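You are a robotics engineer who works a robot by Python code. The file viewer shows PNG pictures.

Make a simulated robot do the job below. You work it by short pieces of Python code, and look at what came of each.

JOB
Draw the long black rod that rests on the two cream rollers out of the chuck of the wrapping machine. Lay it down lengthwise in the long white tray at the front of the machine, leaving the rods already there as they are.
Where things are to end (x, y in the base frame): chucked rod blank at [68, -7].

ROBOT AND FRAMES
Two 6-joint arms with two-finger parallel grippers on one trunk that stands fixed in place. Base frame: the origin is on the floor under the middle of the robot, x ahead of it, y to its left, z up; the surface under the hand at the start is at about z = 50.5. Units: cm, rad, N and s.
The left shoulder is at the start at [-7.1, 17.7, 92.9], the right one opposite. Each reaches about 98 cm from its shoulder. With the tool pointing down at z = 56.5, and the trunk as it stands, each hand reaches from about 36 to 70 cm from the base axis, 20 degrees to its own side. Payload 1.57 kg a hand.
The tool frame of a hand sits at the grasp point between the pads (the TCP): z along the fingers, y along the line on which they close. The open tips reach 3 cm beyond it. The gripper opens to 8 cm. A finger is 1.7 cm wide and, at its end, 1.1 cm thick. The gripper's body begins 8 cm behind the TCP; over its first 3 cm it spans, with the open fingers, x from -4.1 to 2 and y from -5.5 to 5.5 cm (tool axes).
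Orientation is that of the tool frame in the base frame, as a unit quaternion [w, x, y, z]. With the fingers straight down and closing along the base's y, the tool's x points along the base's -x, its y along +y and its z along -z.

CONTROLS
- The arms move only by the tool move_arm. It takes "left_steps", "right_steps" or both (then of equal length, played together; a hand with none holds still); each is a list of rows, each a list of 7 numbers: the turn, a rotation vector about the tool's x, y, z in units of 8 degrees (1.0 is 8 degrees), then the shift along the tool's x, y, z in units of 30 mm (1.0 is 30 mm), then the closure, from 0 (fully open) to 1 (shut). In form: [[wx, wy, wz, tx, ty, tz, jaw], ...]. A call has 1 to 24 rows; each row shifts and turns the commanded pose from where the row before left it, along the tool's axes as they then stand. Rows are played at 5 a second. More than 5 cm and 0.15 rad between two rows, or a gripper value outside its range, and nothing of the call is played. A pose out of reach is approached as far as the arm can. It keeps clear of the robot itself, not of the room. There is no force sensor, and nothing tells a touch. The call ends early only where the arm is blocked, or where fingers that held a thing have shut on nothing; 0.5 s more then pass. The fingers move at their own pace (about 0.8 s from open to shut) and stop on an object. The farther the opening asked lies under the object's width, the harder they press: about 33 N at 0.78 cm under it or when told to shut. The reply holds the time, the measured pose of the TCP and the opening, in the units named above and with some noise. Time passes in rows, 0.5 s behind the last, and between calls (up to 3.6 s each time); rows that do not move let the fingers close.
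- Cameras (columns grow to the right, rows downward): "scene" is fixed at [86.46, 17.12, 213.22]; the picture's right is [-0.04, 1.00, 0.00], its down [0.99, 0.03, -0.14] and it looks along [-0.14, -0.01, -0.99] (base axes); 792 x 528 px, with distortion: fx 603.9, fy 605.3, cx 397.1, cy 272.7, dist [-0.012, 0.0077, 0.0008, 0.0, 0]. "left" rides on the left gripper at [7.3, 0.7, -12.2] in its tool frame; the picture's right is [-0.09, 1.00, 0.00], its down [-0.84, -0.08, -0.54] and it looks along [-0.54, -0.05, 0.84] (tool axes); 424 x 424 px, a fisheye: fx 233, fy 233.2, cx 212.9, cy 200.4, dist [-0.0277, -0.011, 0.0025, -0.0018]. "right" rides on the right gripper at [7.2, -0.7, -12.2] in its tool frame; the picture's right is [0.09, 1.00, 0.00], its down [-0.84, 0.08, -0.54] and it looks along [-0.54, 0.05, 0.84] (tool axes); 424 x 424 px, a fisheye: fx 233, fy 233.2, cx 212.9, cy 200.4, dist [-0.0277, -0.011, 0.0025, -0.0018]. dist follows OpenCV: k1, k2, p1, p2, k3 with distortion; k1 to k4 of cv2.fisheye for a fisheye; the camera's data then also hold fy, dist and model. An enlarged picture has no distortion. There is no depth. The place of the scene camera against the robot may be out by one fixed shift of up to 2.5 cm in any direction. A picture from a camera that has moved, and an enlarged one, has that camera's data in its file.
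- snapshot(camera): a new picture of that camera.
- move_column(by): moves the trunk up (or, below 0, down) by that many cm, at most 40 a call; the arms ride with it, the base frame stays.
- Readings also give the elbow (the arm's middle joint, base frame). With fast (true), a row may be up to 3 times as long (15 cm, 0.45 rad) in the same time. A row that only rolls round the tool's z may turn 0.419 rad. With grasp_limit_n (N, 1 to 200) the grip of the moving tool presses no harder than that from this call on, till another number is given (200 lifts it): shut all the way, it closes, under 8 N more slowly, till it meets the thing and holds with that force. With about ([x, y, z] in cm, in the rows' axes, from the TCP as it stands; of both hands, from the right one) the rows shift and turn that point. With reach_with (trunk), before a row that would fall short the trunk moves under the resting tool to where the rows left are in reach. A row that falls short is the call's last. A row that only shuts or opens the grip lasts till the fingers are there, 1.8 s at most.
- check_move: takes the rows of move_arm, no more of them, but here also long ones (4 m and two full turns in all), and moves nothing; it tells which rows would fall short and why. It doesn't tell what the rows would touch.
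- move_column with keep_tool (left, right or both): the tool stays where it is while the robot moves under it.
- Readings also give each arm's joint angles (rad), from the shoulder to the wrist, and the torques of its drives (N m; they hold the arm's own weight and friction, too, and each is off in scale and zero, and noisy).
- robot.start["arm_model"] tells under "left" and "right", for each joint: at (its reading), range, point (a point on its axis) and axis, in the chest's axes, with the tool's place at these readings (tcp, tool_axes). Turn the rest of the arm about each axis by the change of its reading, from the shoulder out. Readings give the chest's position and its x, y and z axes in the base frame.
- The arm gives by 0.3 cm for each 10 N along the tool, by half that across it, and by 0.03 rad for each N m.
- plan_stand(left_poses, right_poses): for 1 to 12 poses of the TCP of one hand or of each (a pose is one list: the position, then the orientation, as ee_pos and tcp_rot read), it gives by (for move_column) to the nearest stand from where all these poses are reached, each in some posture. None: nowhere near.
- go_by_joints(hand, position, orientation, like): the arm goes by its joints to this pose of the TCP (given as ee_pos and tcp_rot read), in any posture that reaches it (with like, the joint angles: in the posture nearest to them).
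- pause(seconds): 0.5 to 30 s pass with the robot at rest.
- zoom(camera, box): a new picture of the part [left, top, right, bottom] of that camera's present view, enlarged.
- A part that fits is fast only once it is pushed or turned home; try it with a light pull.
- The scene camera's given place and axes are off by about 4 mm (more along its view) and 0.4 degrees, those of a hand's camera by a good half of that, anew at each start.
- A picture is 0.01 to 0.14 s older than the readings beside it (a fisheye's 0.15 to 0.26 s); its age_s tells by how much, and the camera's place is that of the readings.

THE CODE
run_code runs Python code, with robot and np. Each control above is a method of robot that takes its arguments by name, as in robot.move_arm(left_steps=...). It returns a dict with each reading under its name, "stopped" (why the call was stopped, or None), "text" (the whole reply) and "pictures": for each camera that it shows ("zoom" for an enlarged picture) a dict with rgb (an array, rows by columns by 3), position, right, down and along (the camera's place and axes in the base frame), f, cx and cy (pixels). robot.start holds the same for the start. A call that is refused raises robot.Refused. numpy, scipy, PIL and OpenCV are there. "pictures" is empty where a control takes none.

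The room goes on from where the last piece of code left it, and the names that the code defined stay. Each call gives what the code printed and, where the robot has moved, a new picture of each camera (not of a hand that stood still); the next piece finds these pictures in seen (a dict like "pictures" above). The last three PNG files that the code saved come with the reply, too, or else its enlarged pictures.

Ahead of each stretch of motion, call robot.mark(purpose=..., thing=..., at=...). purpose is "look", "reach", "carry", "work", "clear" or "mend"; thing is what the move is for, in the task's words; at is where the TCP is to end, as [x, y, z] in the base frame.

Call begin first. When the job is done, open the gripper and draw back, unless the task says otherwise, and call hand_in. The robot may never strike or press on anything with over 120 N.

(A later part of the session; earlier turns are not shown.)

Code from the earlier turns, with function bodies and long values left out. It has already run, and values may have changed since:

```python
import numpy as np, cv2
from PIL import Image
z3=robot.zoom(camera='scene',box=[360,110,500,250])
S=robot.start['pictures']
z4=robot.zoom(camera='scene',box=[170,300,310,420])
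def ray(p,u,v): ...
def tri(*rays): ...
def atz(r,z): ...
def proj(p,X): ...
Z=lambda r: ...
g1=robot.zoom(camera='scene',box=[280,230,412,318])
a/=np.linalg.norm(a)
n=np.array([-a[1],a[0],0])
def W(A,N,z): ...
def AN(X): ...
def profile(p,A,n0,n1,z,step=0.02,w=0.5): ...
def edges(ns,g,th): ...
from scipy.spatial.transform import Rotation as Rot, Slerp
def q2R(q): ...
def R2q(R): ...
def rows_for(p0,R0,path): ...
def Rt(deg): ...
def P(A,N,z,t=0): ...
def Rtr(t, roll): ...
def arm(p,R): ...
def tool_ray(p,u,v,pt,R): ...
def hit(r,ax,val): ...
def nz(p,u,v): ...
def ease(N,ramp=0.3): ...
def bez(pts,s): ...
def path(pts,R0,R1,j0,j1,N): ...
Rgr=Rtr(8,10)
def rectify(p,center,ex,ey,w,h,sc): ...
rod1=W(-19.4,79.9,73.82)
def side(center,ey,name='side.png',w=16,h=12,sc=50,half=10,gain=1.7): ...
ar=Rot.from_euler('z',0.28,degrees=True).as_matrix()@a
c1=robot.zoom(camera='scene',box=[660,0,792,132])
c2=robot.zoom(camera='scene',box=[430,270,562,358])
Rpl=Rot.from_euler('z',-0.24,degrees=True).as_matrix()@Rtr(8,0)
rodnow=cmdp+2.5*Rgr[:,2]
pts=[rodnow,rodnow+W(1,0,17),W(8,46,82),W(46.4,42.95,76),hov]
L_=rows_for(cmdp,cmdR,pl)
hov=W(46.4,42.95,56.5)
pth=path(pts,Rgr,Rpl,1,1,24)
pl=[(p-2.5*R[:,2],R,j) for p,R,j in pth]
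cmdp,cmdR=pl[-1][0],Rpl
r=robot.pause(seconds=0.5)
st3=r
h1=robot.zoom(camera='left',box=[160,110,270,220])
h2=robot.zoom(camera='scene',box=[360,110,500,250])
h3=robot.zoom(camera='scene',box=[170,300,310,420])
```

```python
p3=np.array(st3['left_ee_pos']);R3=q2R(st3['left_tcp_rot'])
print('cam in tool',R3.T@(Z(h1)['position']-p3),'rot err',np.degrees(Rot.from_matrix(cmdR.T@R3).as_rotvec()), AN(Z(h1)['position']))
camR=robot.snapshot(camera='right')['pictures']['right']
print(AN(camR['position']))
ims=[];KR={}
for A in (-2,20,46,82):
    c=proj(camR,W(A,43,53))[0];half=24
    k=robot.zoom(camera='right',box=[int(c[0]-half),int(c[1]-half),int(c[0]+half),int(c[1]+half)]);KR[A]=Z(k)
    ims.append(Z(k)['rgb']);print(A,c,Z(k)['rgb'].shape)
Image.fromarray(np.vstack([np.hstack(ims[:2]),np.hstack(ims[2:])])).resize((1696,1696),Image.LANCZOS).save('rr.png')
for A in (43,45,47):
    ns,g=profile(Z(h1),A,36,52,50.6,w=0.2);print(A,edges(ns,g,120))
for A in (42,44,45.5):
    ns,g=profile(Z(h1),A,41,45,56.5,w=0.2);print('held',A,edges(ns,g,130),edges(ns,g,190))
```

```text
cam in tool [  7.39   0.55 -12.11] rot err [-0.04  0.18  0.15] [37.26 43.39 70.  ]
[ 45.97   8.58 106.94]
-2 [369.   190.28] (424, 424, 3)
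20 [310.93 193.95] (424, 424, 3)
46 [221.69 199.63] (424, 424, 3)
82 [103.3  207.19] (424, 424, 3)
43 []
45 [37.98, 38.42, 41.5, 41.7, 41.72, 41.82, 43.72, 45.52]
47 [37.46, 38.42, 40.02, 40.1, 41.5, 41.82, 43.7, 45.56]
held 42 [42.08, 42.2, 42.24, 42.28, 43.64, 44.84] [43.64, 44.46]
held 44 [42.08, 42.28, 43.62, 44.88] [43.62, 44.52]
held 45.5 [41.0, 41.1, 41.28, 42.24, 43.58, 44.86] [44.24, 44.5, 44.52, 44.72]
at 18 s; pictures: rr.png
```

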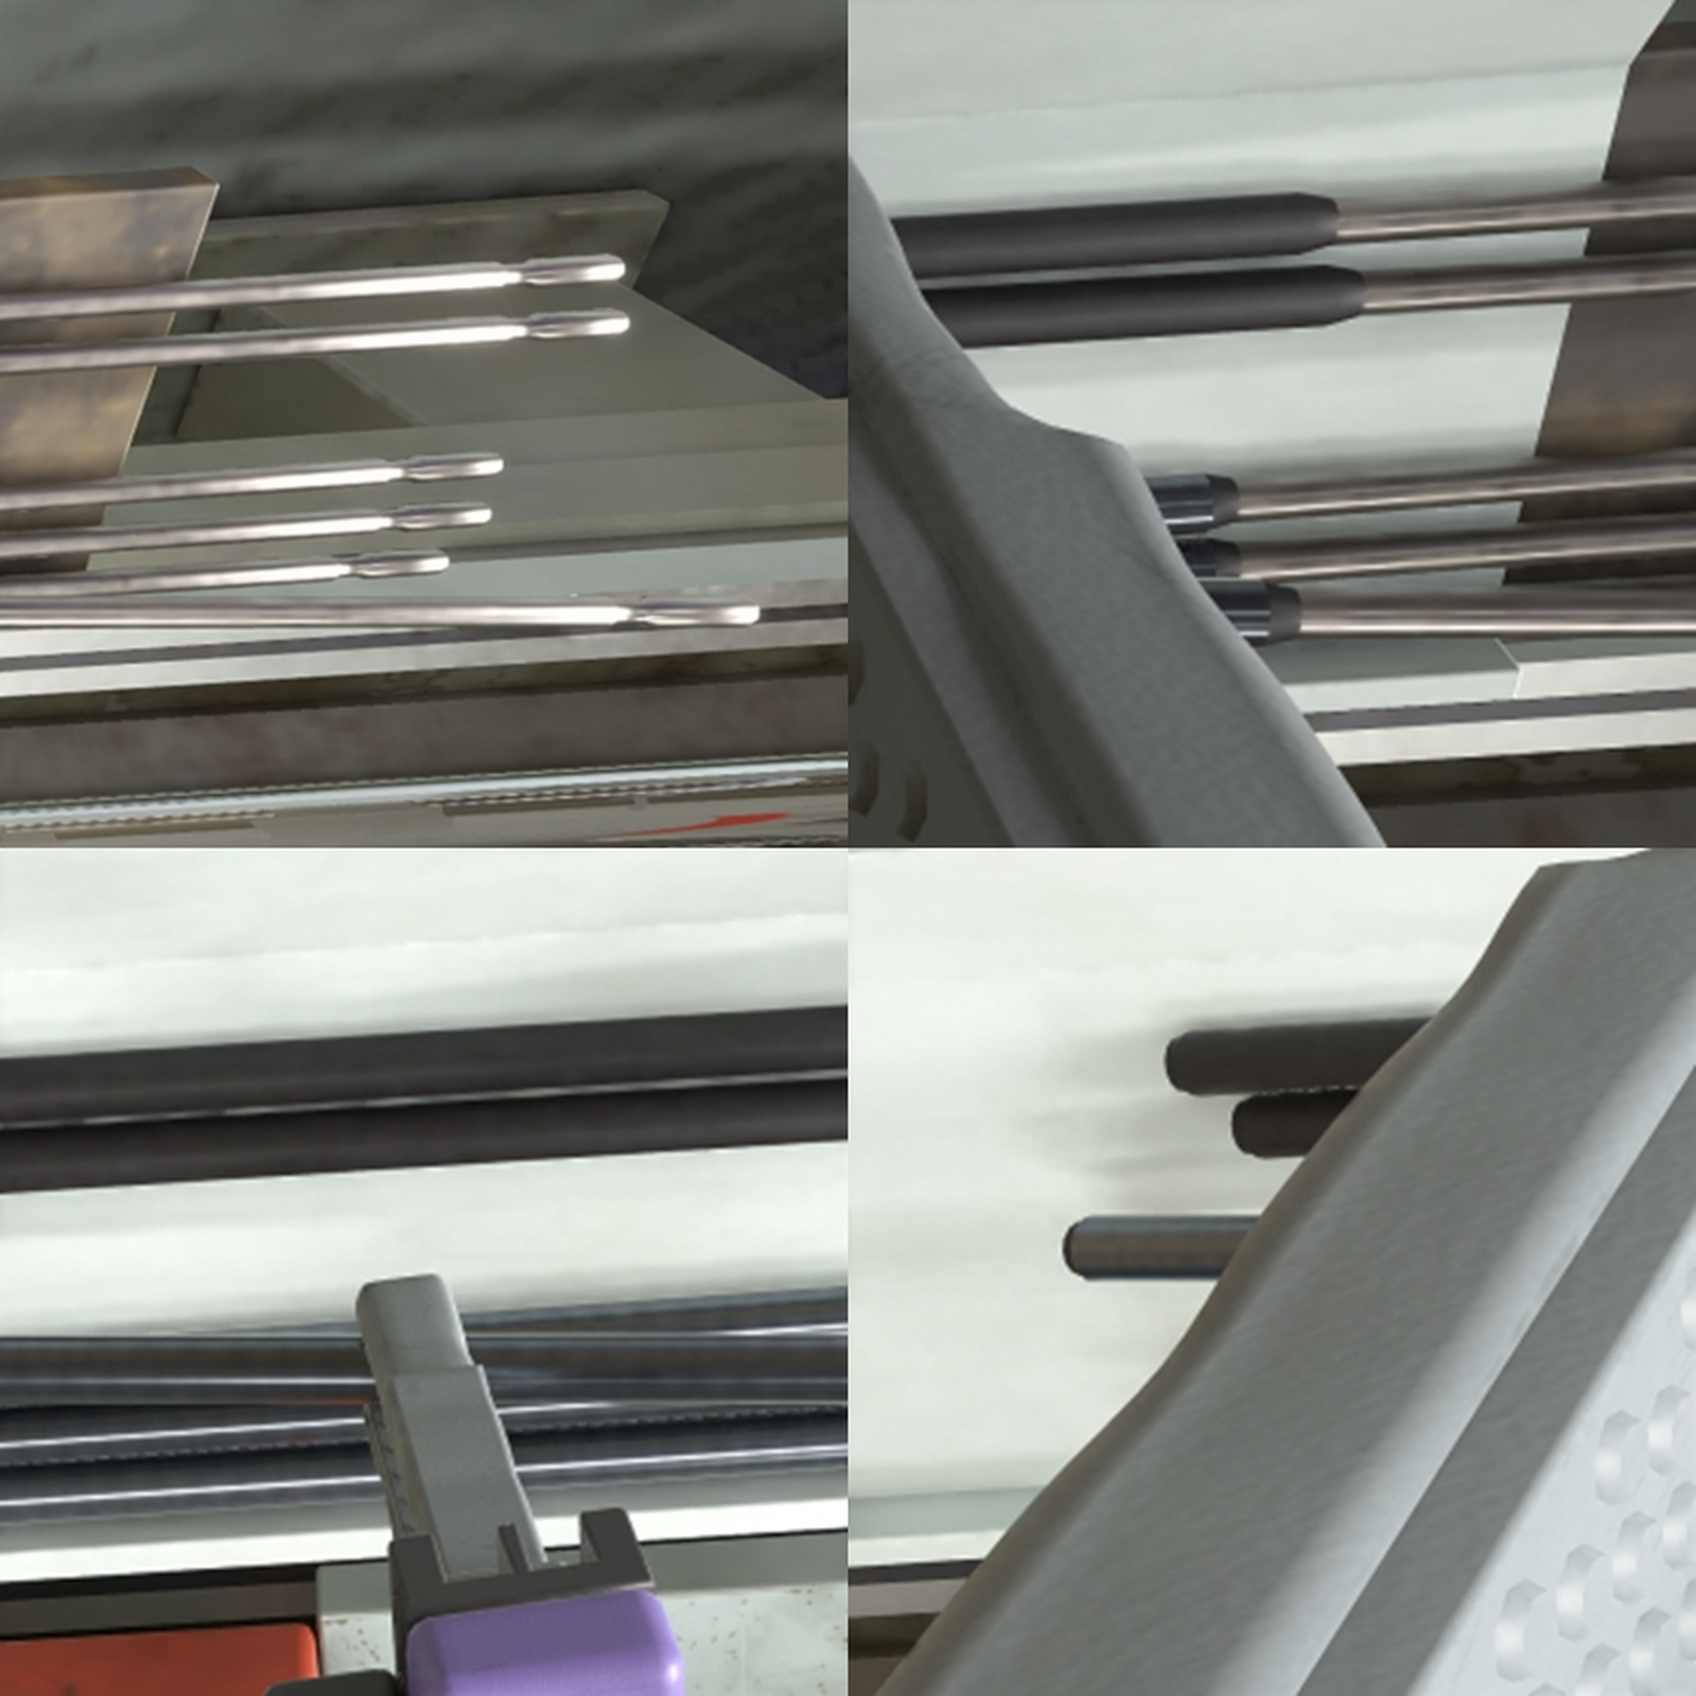

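```python
def rr(A,u,v):
    return ray(KR[A],(u%848)/2-0.25,(v%848)/2-0.25)
def T(nm,*rs):
    X,e=tri(*rs);print(nm,AN(X),e);return X
# intersect in the cross-section (N,z) only
def T2(nm,*rs):
    M=[];b=[]
    for o,d in rs:
        o=AN(o);d=np.array([d@a,d@n,d[2]]);m=np.array([d[2],-d[1]]);m/=np.linalg.norm(m);M.append(m);b.append(m@o[1:])
    x=np.linalg.lstsq(np.array(M),np.array(b),rcond=None)[0]
    print(nm,x,[round(float(AN(atz(r,x[1]))[0]),2) for r in rs]);return x
T2('tip1',rr(-2,626,269),ray(Z(z3),521,97))
T2('tip2',rr(-2,630,321),ray(Z(z3),545,106))
T2('tip3',rr(-2,503,464),ray(Z(z3),568,162))
T2('tipH',rr(-2,760,613),ray(Z(h2),545,106))
T2('blk1',rr(20,1338,220),ray(Z(z3),255,329))
T2('blk2',rr(20,1363,292),ray(Z(z3),279,338))
T2('blk3',rr(20,1238,499),ray(Z(z3),305,399))
T2('blkH',rr(20,1300,613),ray(Z(h2),257,365))
T2('butt1',rr(82,1170,1063),ray(Z(z4),266,251))
T2('butt2',rr(82,1236,1127),ray(Z(z4),293,262))
T2('buttH',rr(82,1067,1247),ray(Z(h3),259,326))
```

```text
tip1 [40.02 49.7 ] [-10.1, -7.81]
tip2 [41.75 49.62] [-10.97, -8.69]
tip3 [46.15 49.87] [-8.98, -6.84]
tipH [43.9  60.71] [-6.59, -4.81]
blk1 [39.76 49.93] [17.83, 19.23]
blk2 [41.47 49.92] [17.01, 18.38]
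blk3 [46.22 50.1 ] [18.83, 20.14]
blkH [43.48 58.19] [21.13, 22.37]
butt1 [39.2  50.55] [84.75, 84.73]
butt2 [40.84 50.59] [83.9, 83.94]
buttH [42.67 52.06] [87.6, 87.59]
at 18 s; pictures: none, as the robot has not moved
```

```python
for nm,v in (('held',1369),('rod2',1131.5),('rod1',1061)):
    print(nm,[AN(atz(rr(46,480,v),z)) for z in (50,51,56,57)])
Rp2=Rot.from_euler('z',0.32,degrees=True).as_matrix()@Rtr(13,0)
low=W(46.4,43.47,52.6)
pth=path([hov,W(46.4,43.47,55),low],cmdR,Rp2,1,1,7);pl=[(p-2.5*R[:,2],R,j) for p,R,j in pth];pl+=[pl[-1]]*2
r=robot.move_arm(left_steps=rows_for(cmdp,cmdR,pl));cmdp,cmdR=pl[-1][0],Rp2;st4=r
print(r['time_s'],r['stopped'],AN(r['left_ee_pos']),AN(cmdp),r['left_finger_gap'],r['left_joint torques'],r['chest position'])
def rviews(name='rr.png'):
    ims=[];K={}
    for A in (-2,20,46,82):
        c=proj(camR,W(A,43,53))[0];half=24
        k=robot.zoom(camera='right',box=[int(c[0]-half),int(c[1]-half),int(c[0]+half),int(c[1]+half)]);K[A]=Z(k);ims.append(Z(k)['rgb'])
    Image.fromarray(np.vstack([np.hstack(ims[:2]),np.hstack(ims[2:])])).resize((1696,1696),Image.LANCZOS).save(name);return K
KR0=KR;KR=rviews()
h4=robot.zoom(camera='left',box=[160,110,270,220]);Image.fromarray(Z(h4)['rgb']).resize((848,848),Image.LANCZOS).save('lz.png')
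h4w=robot.zoom(camera='left',box=[120,60,320,220])
h5=robot.zoom(camera='scene',box=[360,110,500,250]);h6=robot.zoom(camera='scene',box=[170,300,310,420])
Image.fromarray(np.vstack([Z(h5)['rgb'],Z(h6)['rgb']])).save('sc.png')
```

```text
held [array([45.07, 47.27, 50.  ]), array([45.09, 46.59, 51.  ]), array([45.16, 43.19, 56.  ]), array([45.18, 42.51, 57.  ])]
rod2 [array([44.8 , 41.34, 50.  ]), array([44.82, 40.76, 51.  ]), array([44.92, 37.88, 56.  ]), array([44.94, 37.31, 57.  ])]
rod1 [array([44.72, 39.68, 50.  ]), array([44.75, 39.13, 51.  ]), array([44.86, 36.4 , 56.  ]), array([44.88, 35.86, 57.  ])]
19.5 None [45.92 43.41 55.12] [45.84 43.47 55.04] 1.29 [-1.08, -23.66, 0.29, -10.09, 0.23, -0.52, 0.23] [-9.94, 0.03, 93.34]
at 20 s; pictures: scene, left, rr.png, lz.png, sc.png
```

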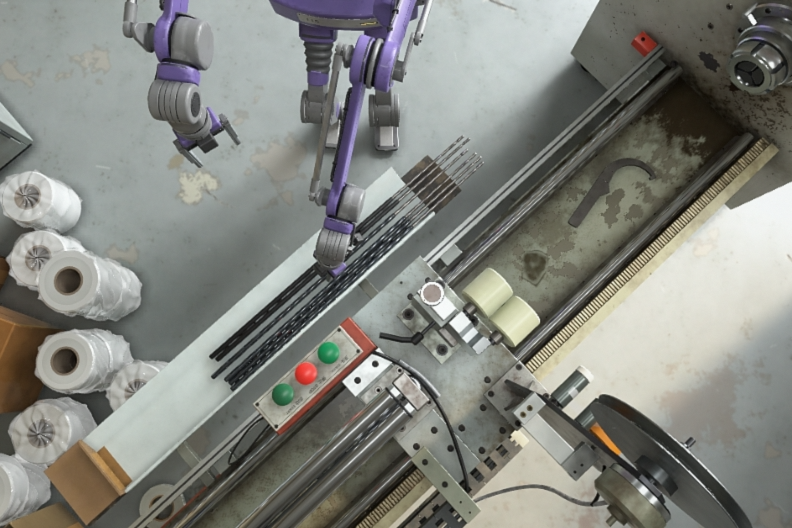

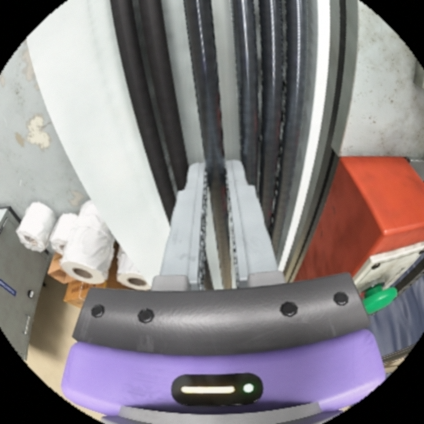

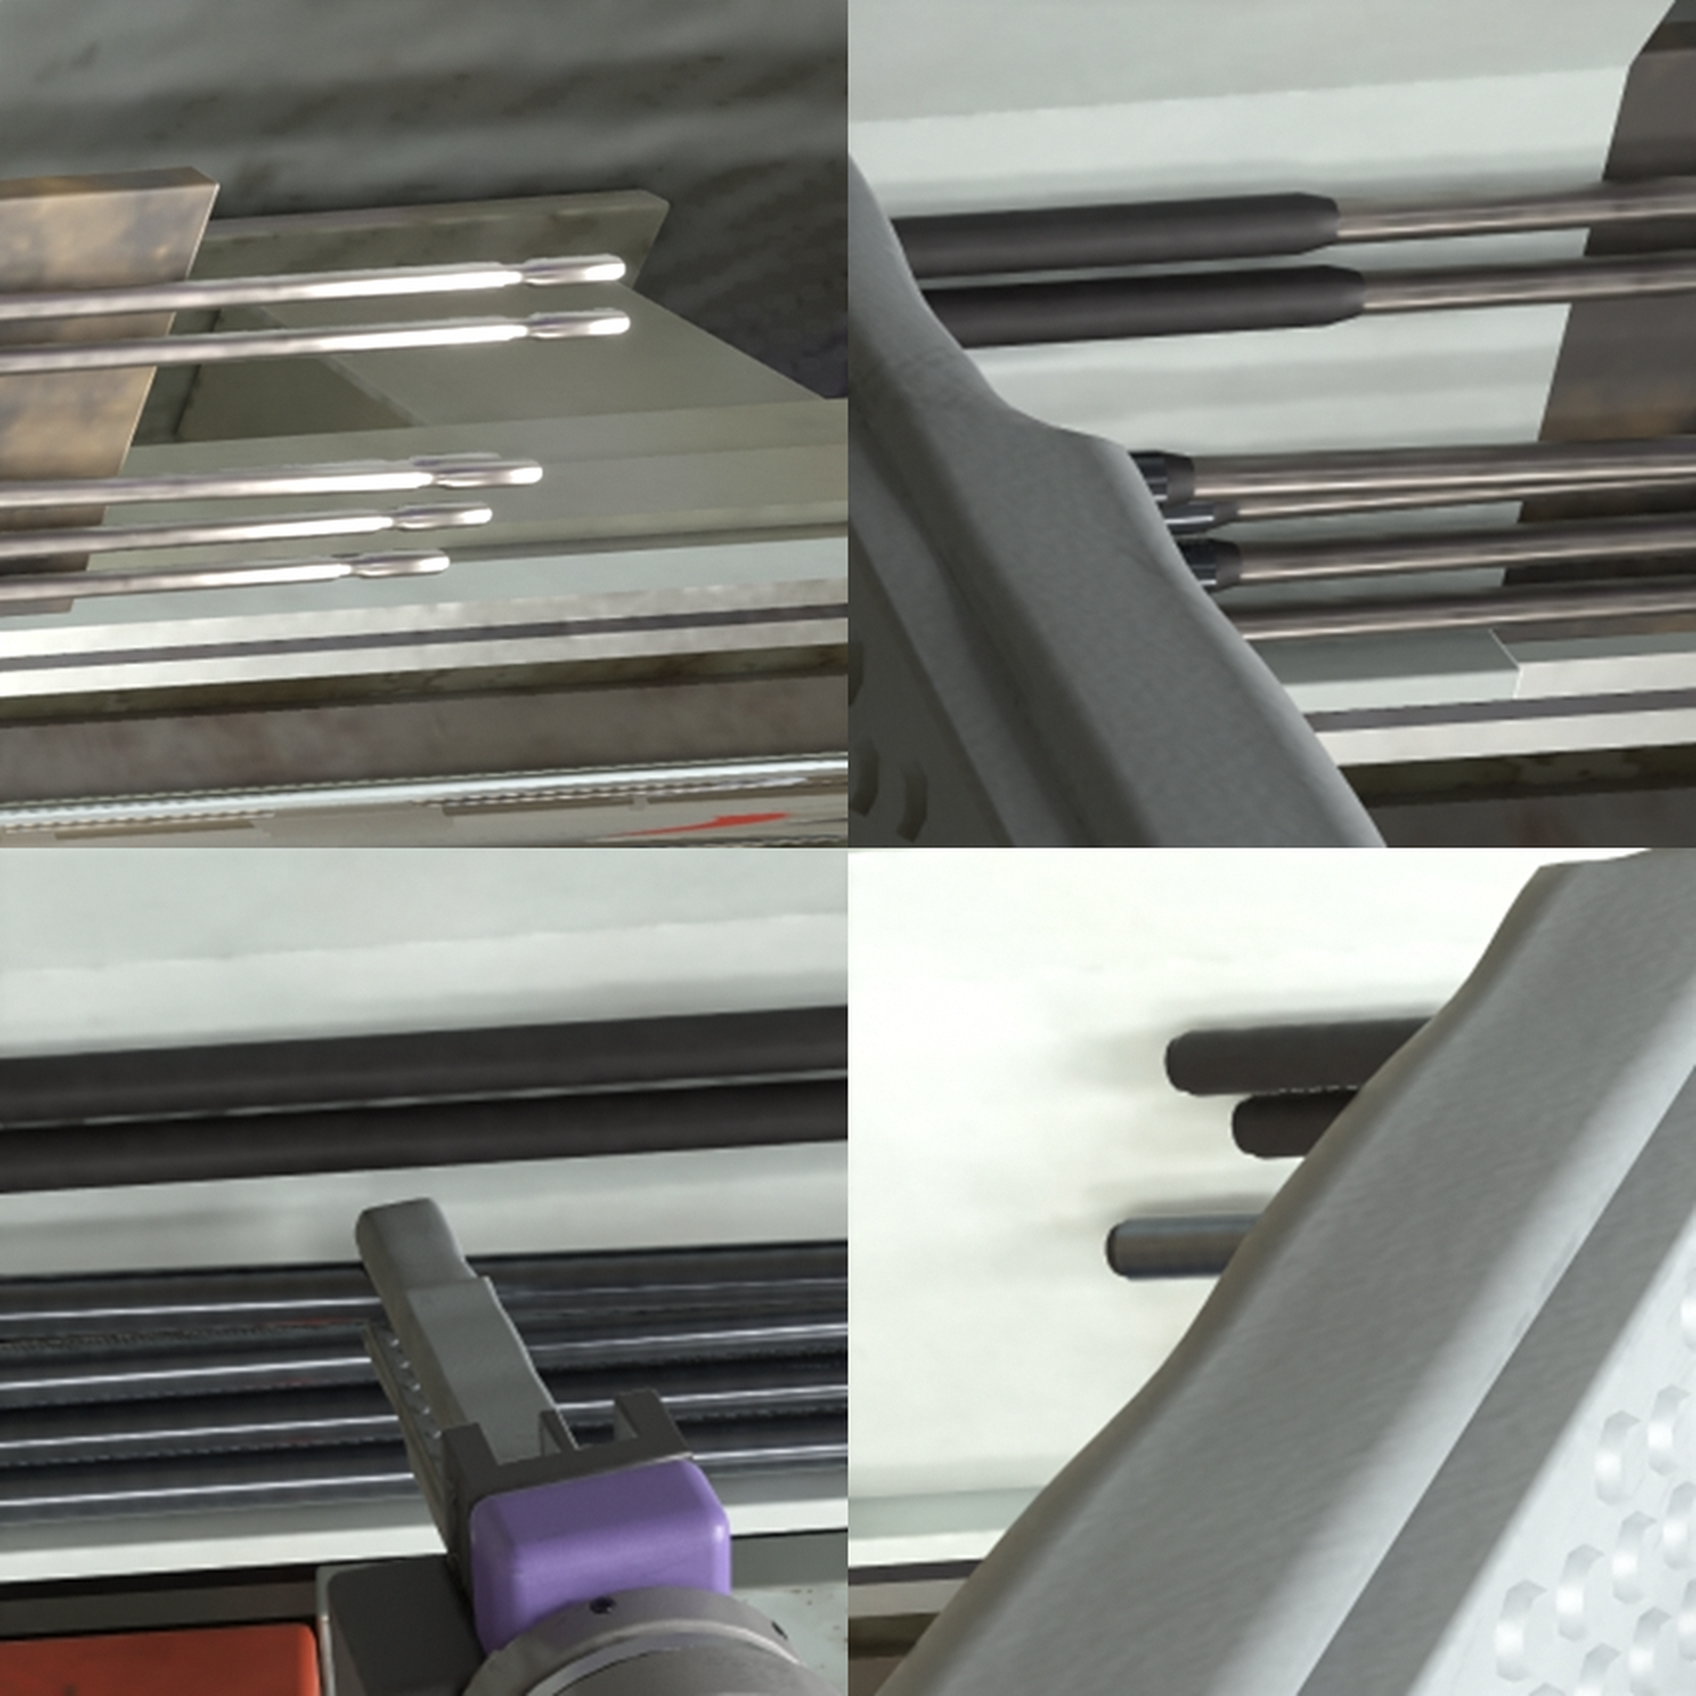

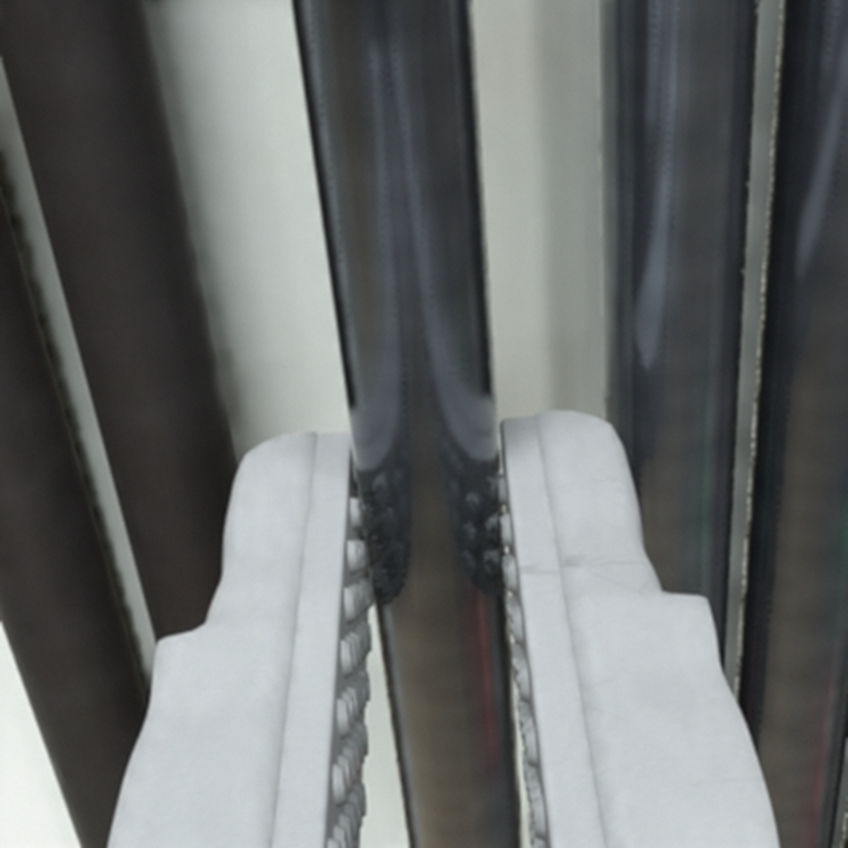

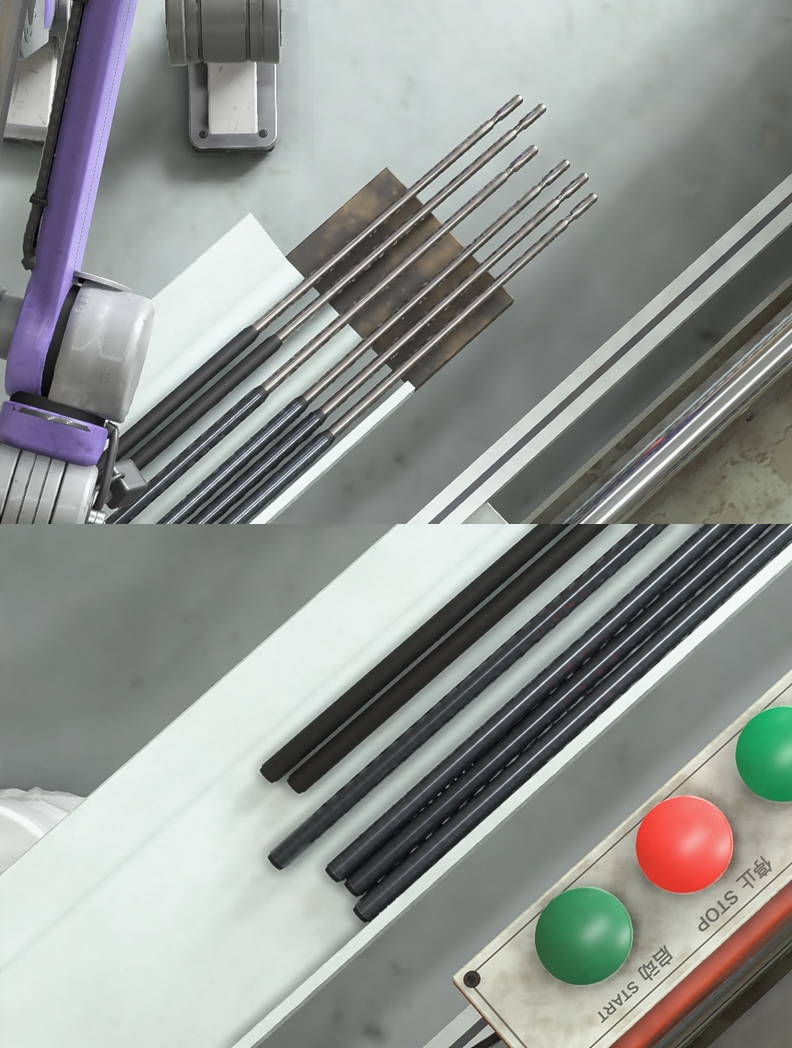

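```python
T2('tip2',rr(-2,630,321),ray(Z(z3),545,106))
T2('tip3',rr(-2,503,464),ray(Z(z3),568,162))
T2('tipH',rr(-2,542,471),ray(Z(h5),536,147))
T2('blk2',rr(20,1363,292),ray(Z(z3),279,338))
T2('blk3',rr(20,1238,499),ray(Z(z3),305,399))
T2('blkH',rr(20,1194,478),ray(Z(h5),265,389))
T2('butt2',rr(82,1236,1127),ray(Z(z4),293,262))
T2('buttH',rr(82,1111,1249),ray(Z(h6),274,862-524))
p4=np.array(st4['left_ee_pos']);R4=q2R(st4['left_tcp_rot'])
print('cam',AN(Z(h4)['position']),R4.T@(Z(h4)['position']-p4))
for zz in (50.6,51.0):
    print(zz)
    for nm,(u,v) in dict(r2a=(143,0),r2b=(190,230),r2c=(236,455),r3a=(602,0),r3b=(604,230),r3c=(607,415),r2o=(80,370),r3o=(740,370)).items(): print(' ',nm,AN(atz(ray(Z(h4),u/2-.25,v/2-.25),zz)))
for nm,(u,v) in dict(hl=(348,400),hr=(498,400),fl=(240,465),fr=(620,435),il=(350,433),ir=(503,420)).items(): print(nm,AN(atz(ray(Z(h4),u/2-.25,v/2-.25),52.6 if nm[0]=='h' else 52.3 if nm[0]=='f' else 51.95)))
im=np.vstack([rectify(Z(h1),W(44,43.4,50.8),n,a,12,4,100),rectify(Z(h4),W(44,43.4,50.8),n,a,12,4,100),rectify(Z(g1),W(45,43.85,50.5),n,a,12,4,100)])
Image.fromarray(im).save('cmp.png')
```

```text
tip2 [41.75 49.62] [-10.99, -8.68]
tip3 [46.15 49.87] [-9.0, -6.84]
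tipH [44.28 53.19] [-6.97, -4.77]
blk2 [41.47 49.93] [17.0, 18.38]
blk3 [46.22 50.11] [18.81, 20.14]
blkH [44.09 52.45] [20.9, 22.19]
butt2 [40.84 50.6 ] [83.89, 83.94]
buttH [43.59 50.79] [87.63, 87.69]
cam [36.02 44.14 65.19] [  7.39   0.73 -12.03]
50.6
  r2a [41.93 41.57 50.6 ]
  r2b [44.18 41.57 50.6 ]
  r2c [46.92 41.57 50.6 ]
  r3a [42.33 45.58 50.6 ]
  r3b [44.59 45.59 50.6 ]
  r3c [46.81 45.61 50.6 ]
  r2o [45.66 40.13 50.6 ]
  r3o [46.38 47.01 50.6 ]
51.0
  r2a [41.77 41.64 51.  ]
  r2b [43.96 41.64 51.  ]
  r2c [46.62 41.64 51.  ]
  r3a [42.16 45.54 51.  ]
  r3b [44.36 45.55 51.  ]
  r3c [46.51 45.57 51.  ]
  r2o [45.4  40.24 51.  ]
  r3o [46.09 46.93 51.  ]
hl [44.91 43.04 52.6 ]
hr [45.06 44.41 52.6 ]
fl [45.77 41.89 52.3 ]
fr [45.8  45.56 52.3 ]
il [45.76 42.96 51.95]
ir [45.76 44.46 51.95]
at 20 s; pictures: cmp.png
```

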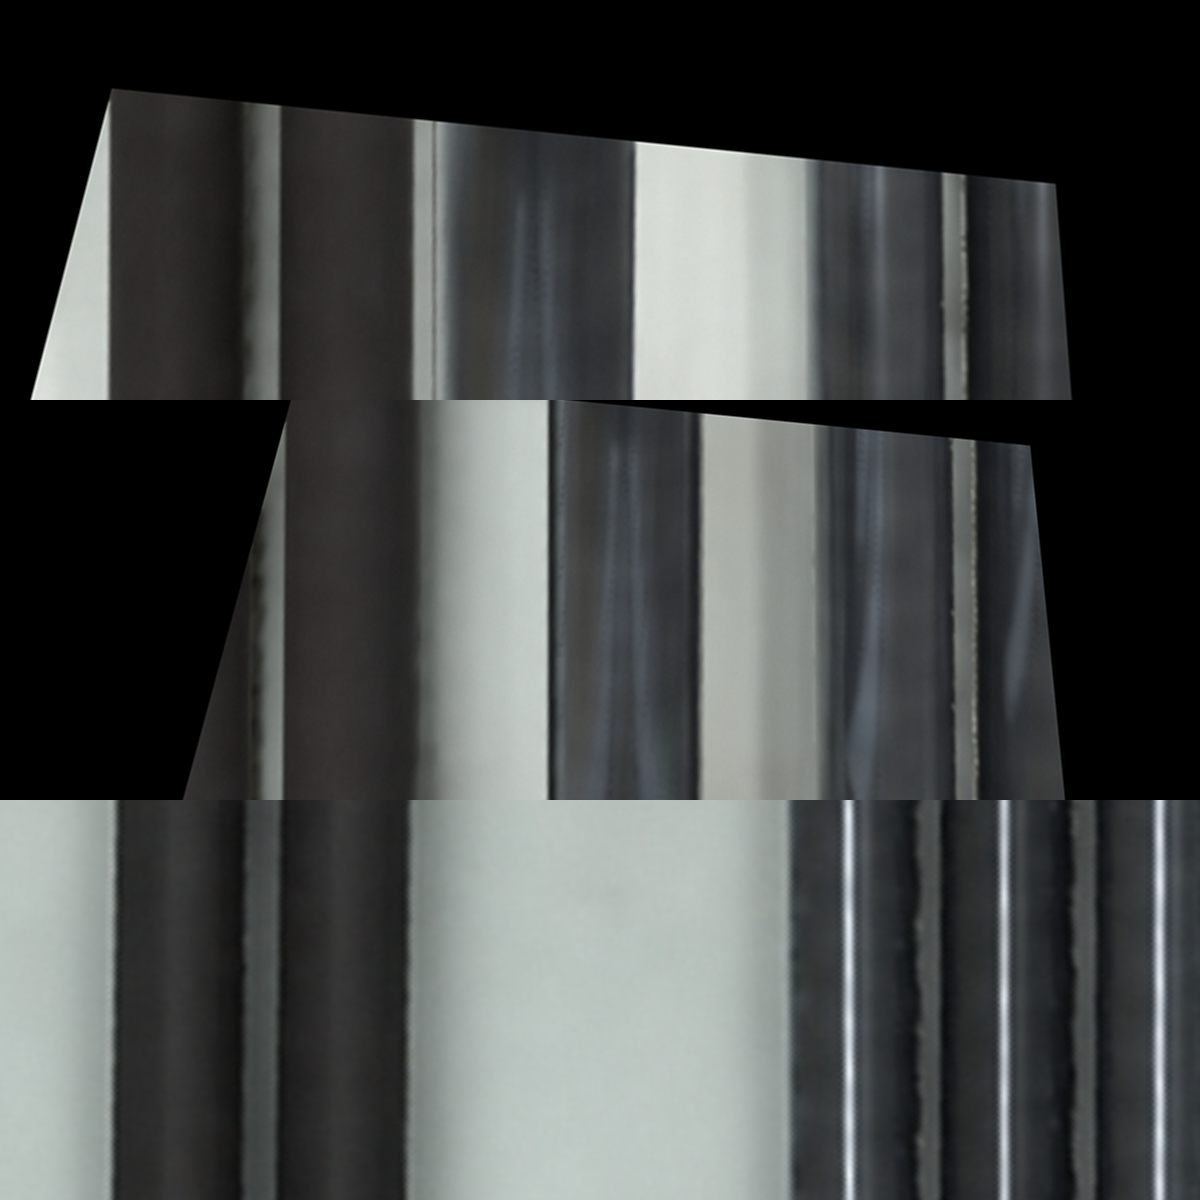

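```python
low2=W(46.4,43.36,51.58)
pth=path([low,W(46.4,43.36,52.3),low2],cmdR,cmdR,1,1,4);pl=[(p-2.5*R[:,2],R,j) for p,R,j in pth];pl+=[pl[-1]]*2
r=robot.move_arm(left_steps=rows_for(cmdp,cmdR,pl));cmdp=pl[-1][0];st5=r
print(r['time_s'],r['stopped'],AN(r['left_ee_pos']),AN(cmdp),r['left_finger_gap'],r['left_joint torques'])
KR=rviews()
h7=robot.zoom(camera='left',box=[160,110,270,220]);Image.fromarray(Z(h7)['rgb']).resize((848,848),Image.LANCZOS).save('lz.png')
h5=robot.zoom(camera='scene',box=[360,110,500,250]);h6=robot.zoom(camera='scene',box=[170,300,310,420])
Image.fromarray(np.vstack([Z(h5)['rgb'],Z(h6)['rgb']])).save('sc.png')
print(AN(Z(h7)['position']))
for A in (43,44.5):
    ns,g=profile(Z(h7),A,39.8,47.5,51.2,w=0.2);print(A,edges(ns,g,85),edges(ns,g,110))
```

```text
21.2 None [46.06 43.43 54.1 ] [45.84 43.36 54.02] 1.29 [-1.27, -23.04, -0.33, -9.67, 0.13, -0.31, 0.19]
[36.32 44.08 64.27]
43 [41.66, 42.96, 44.3, 45.56, 45.92, 45.94, 46.08, 46.18, 46.86, 47.06] [41.68, 42.96, 44.3, 45.52]
44.5 [40.16, 40.32, 41.66, 42.96, 44.3, 45.58, 45.98, 46.1, 46.88, 47.06] [40.26, 40.3, 41.68, 42.96, 44.3, 45.54]
at 21 s; pictures: scene, left, rr.png, lz.png, sc.png
```

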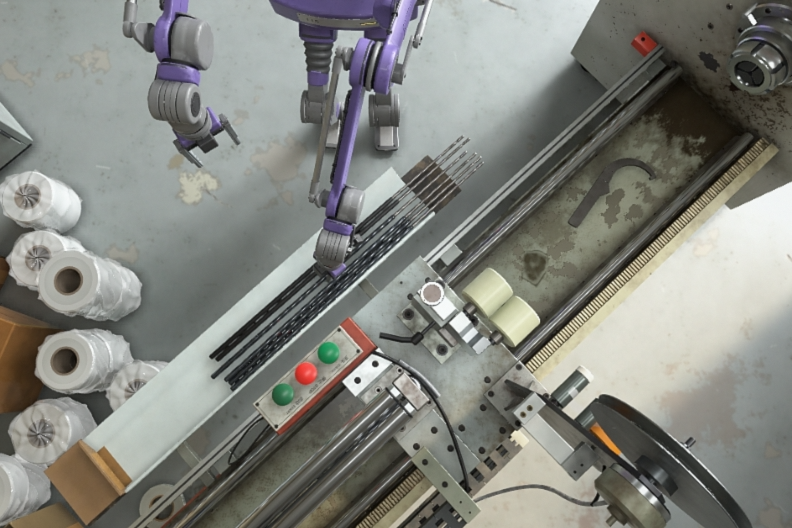

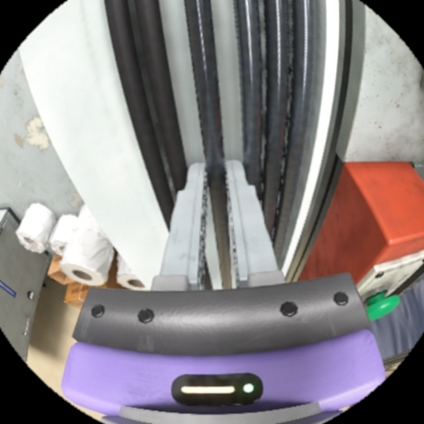

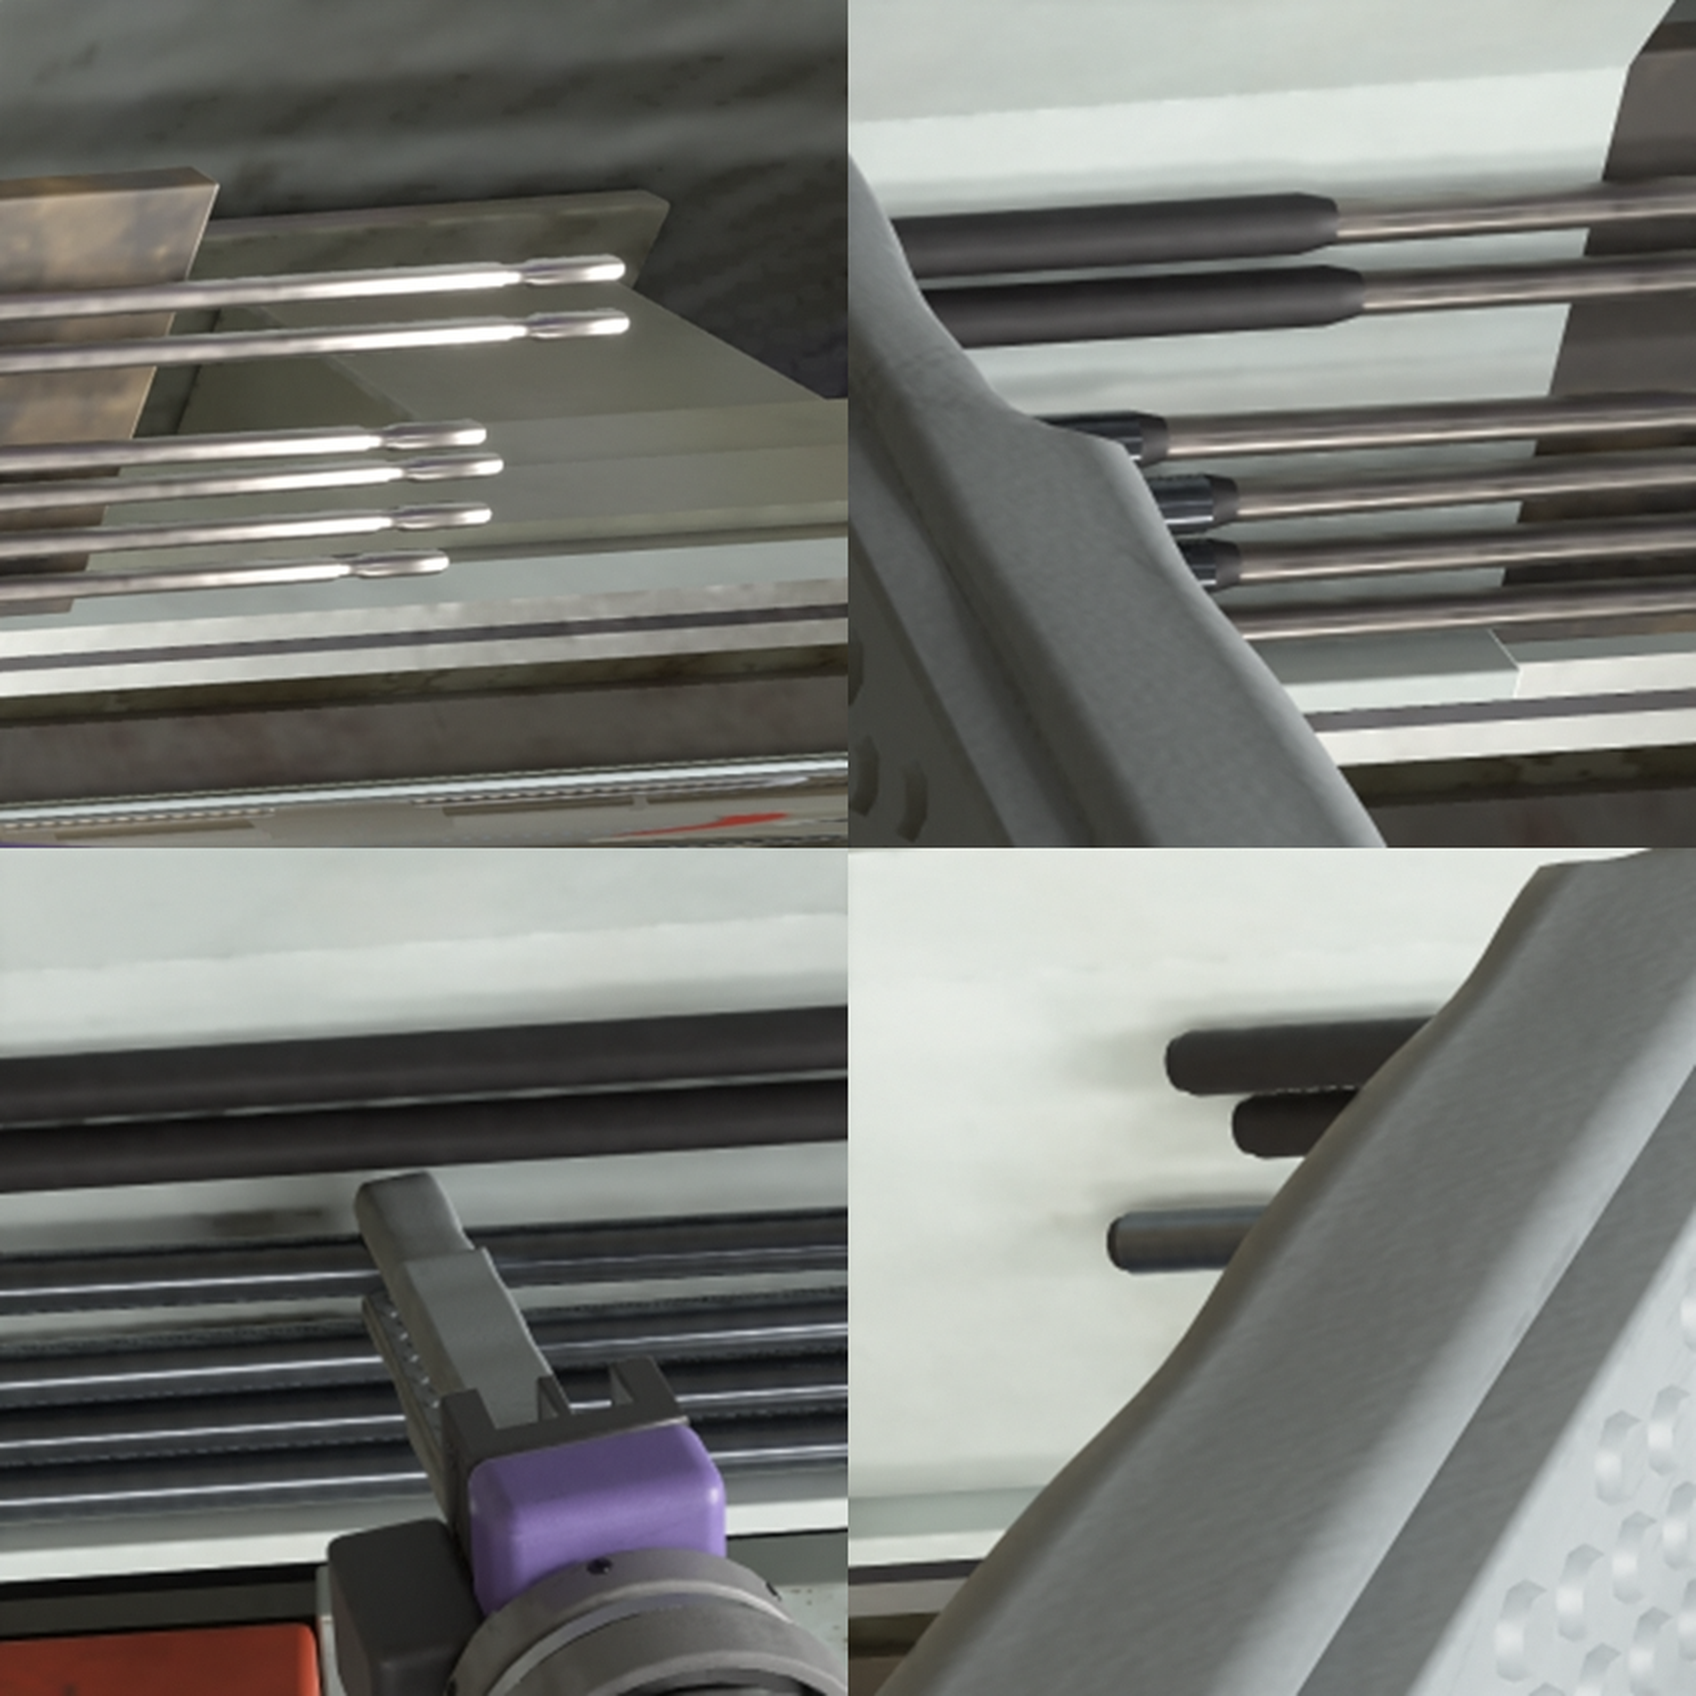

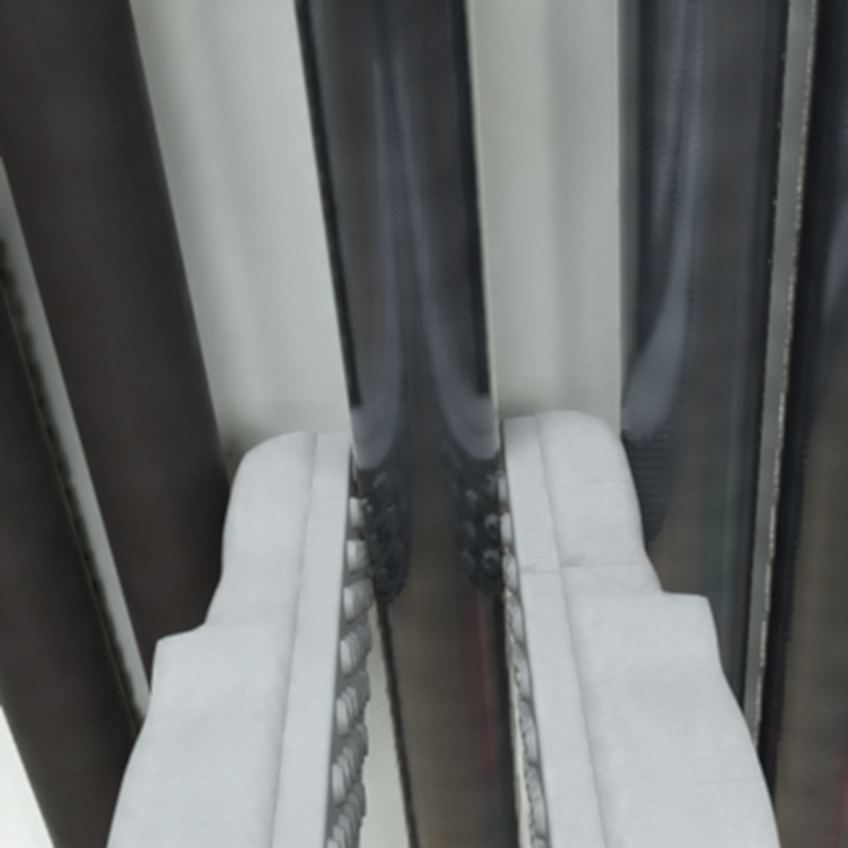

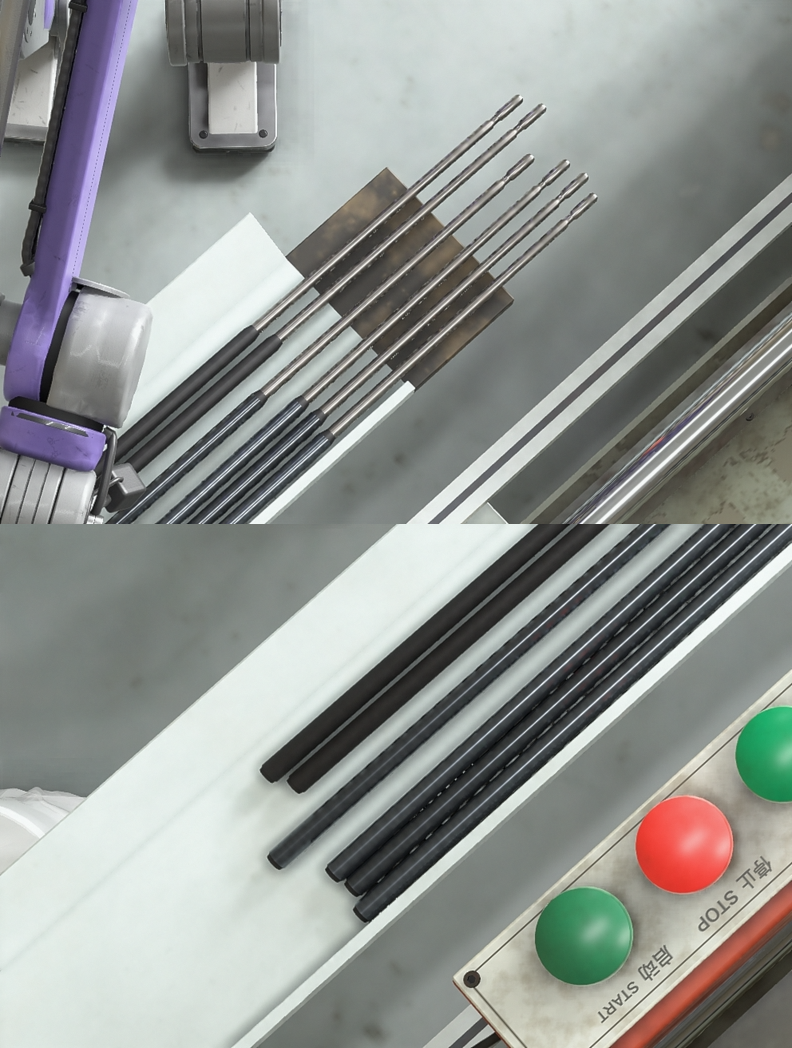

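```python
low3=W(46.4,43.30,51.46);p_=low3-2.5*cmdR[:,2]
r=robot.move_arm(left_steps=rows_for(cmdp,cmdR,[(p_,cmdR,1.0)]));cmdp=p_
endp=cmdp+W(-3,-1,16)
robot.mark(purpose='clear',thing='long black rod in the white tray',at=[float(x) for x in endp])
r=robot.move_arm(left_steps=rows_for(cmdp,cmdR,[(p_,cmdR,0.81),(p_,cmdR,0.81)]))
print(r['time_s'],r['stopped'],AN(r['left_ee_pos']),AN(cmdp),r['left_finger_gap'],r['left_joint torques'])
KR=rviews()
h7=robot.zoom(camera='left',box=[160,110,270,220]);Image.fromarray(Z(h7)['rgb']).resize((848,848),Image.LANCZOS).save('lz.png')
h5=robot.zoom(camera='scene',box=[360,110,500,250]);h6=robot.zoom(camera='scene',box=[170,300,310,420])
Image.fromarray(np.vstack([Z(h5)['rgb'],Z(h6)['rgb']])).save('sc.png')
```

```text
22.6 None [45.99 43.42 53.97] [45.84 43.3  53.9 ] 1.56 [-1.0, -21.74, -0.57, -7.89, -0.11, -0.19, 0.14]
at 23 s; pictures: scene, rr.png, lz.png, sc.png
```

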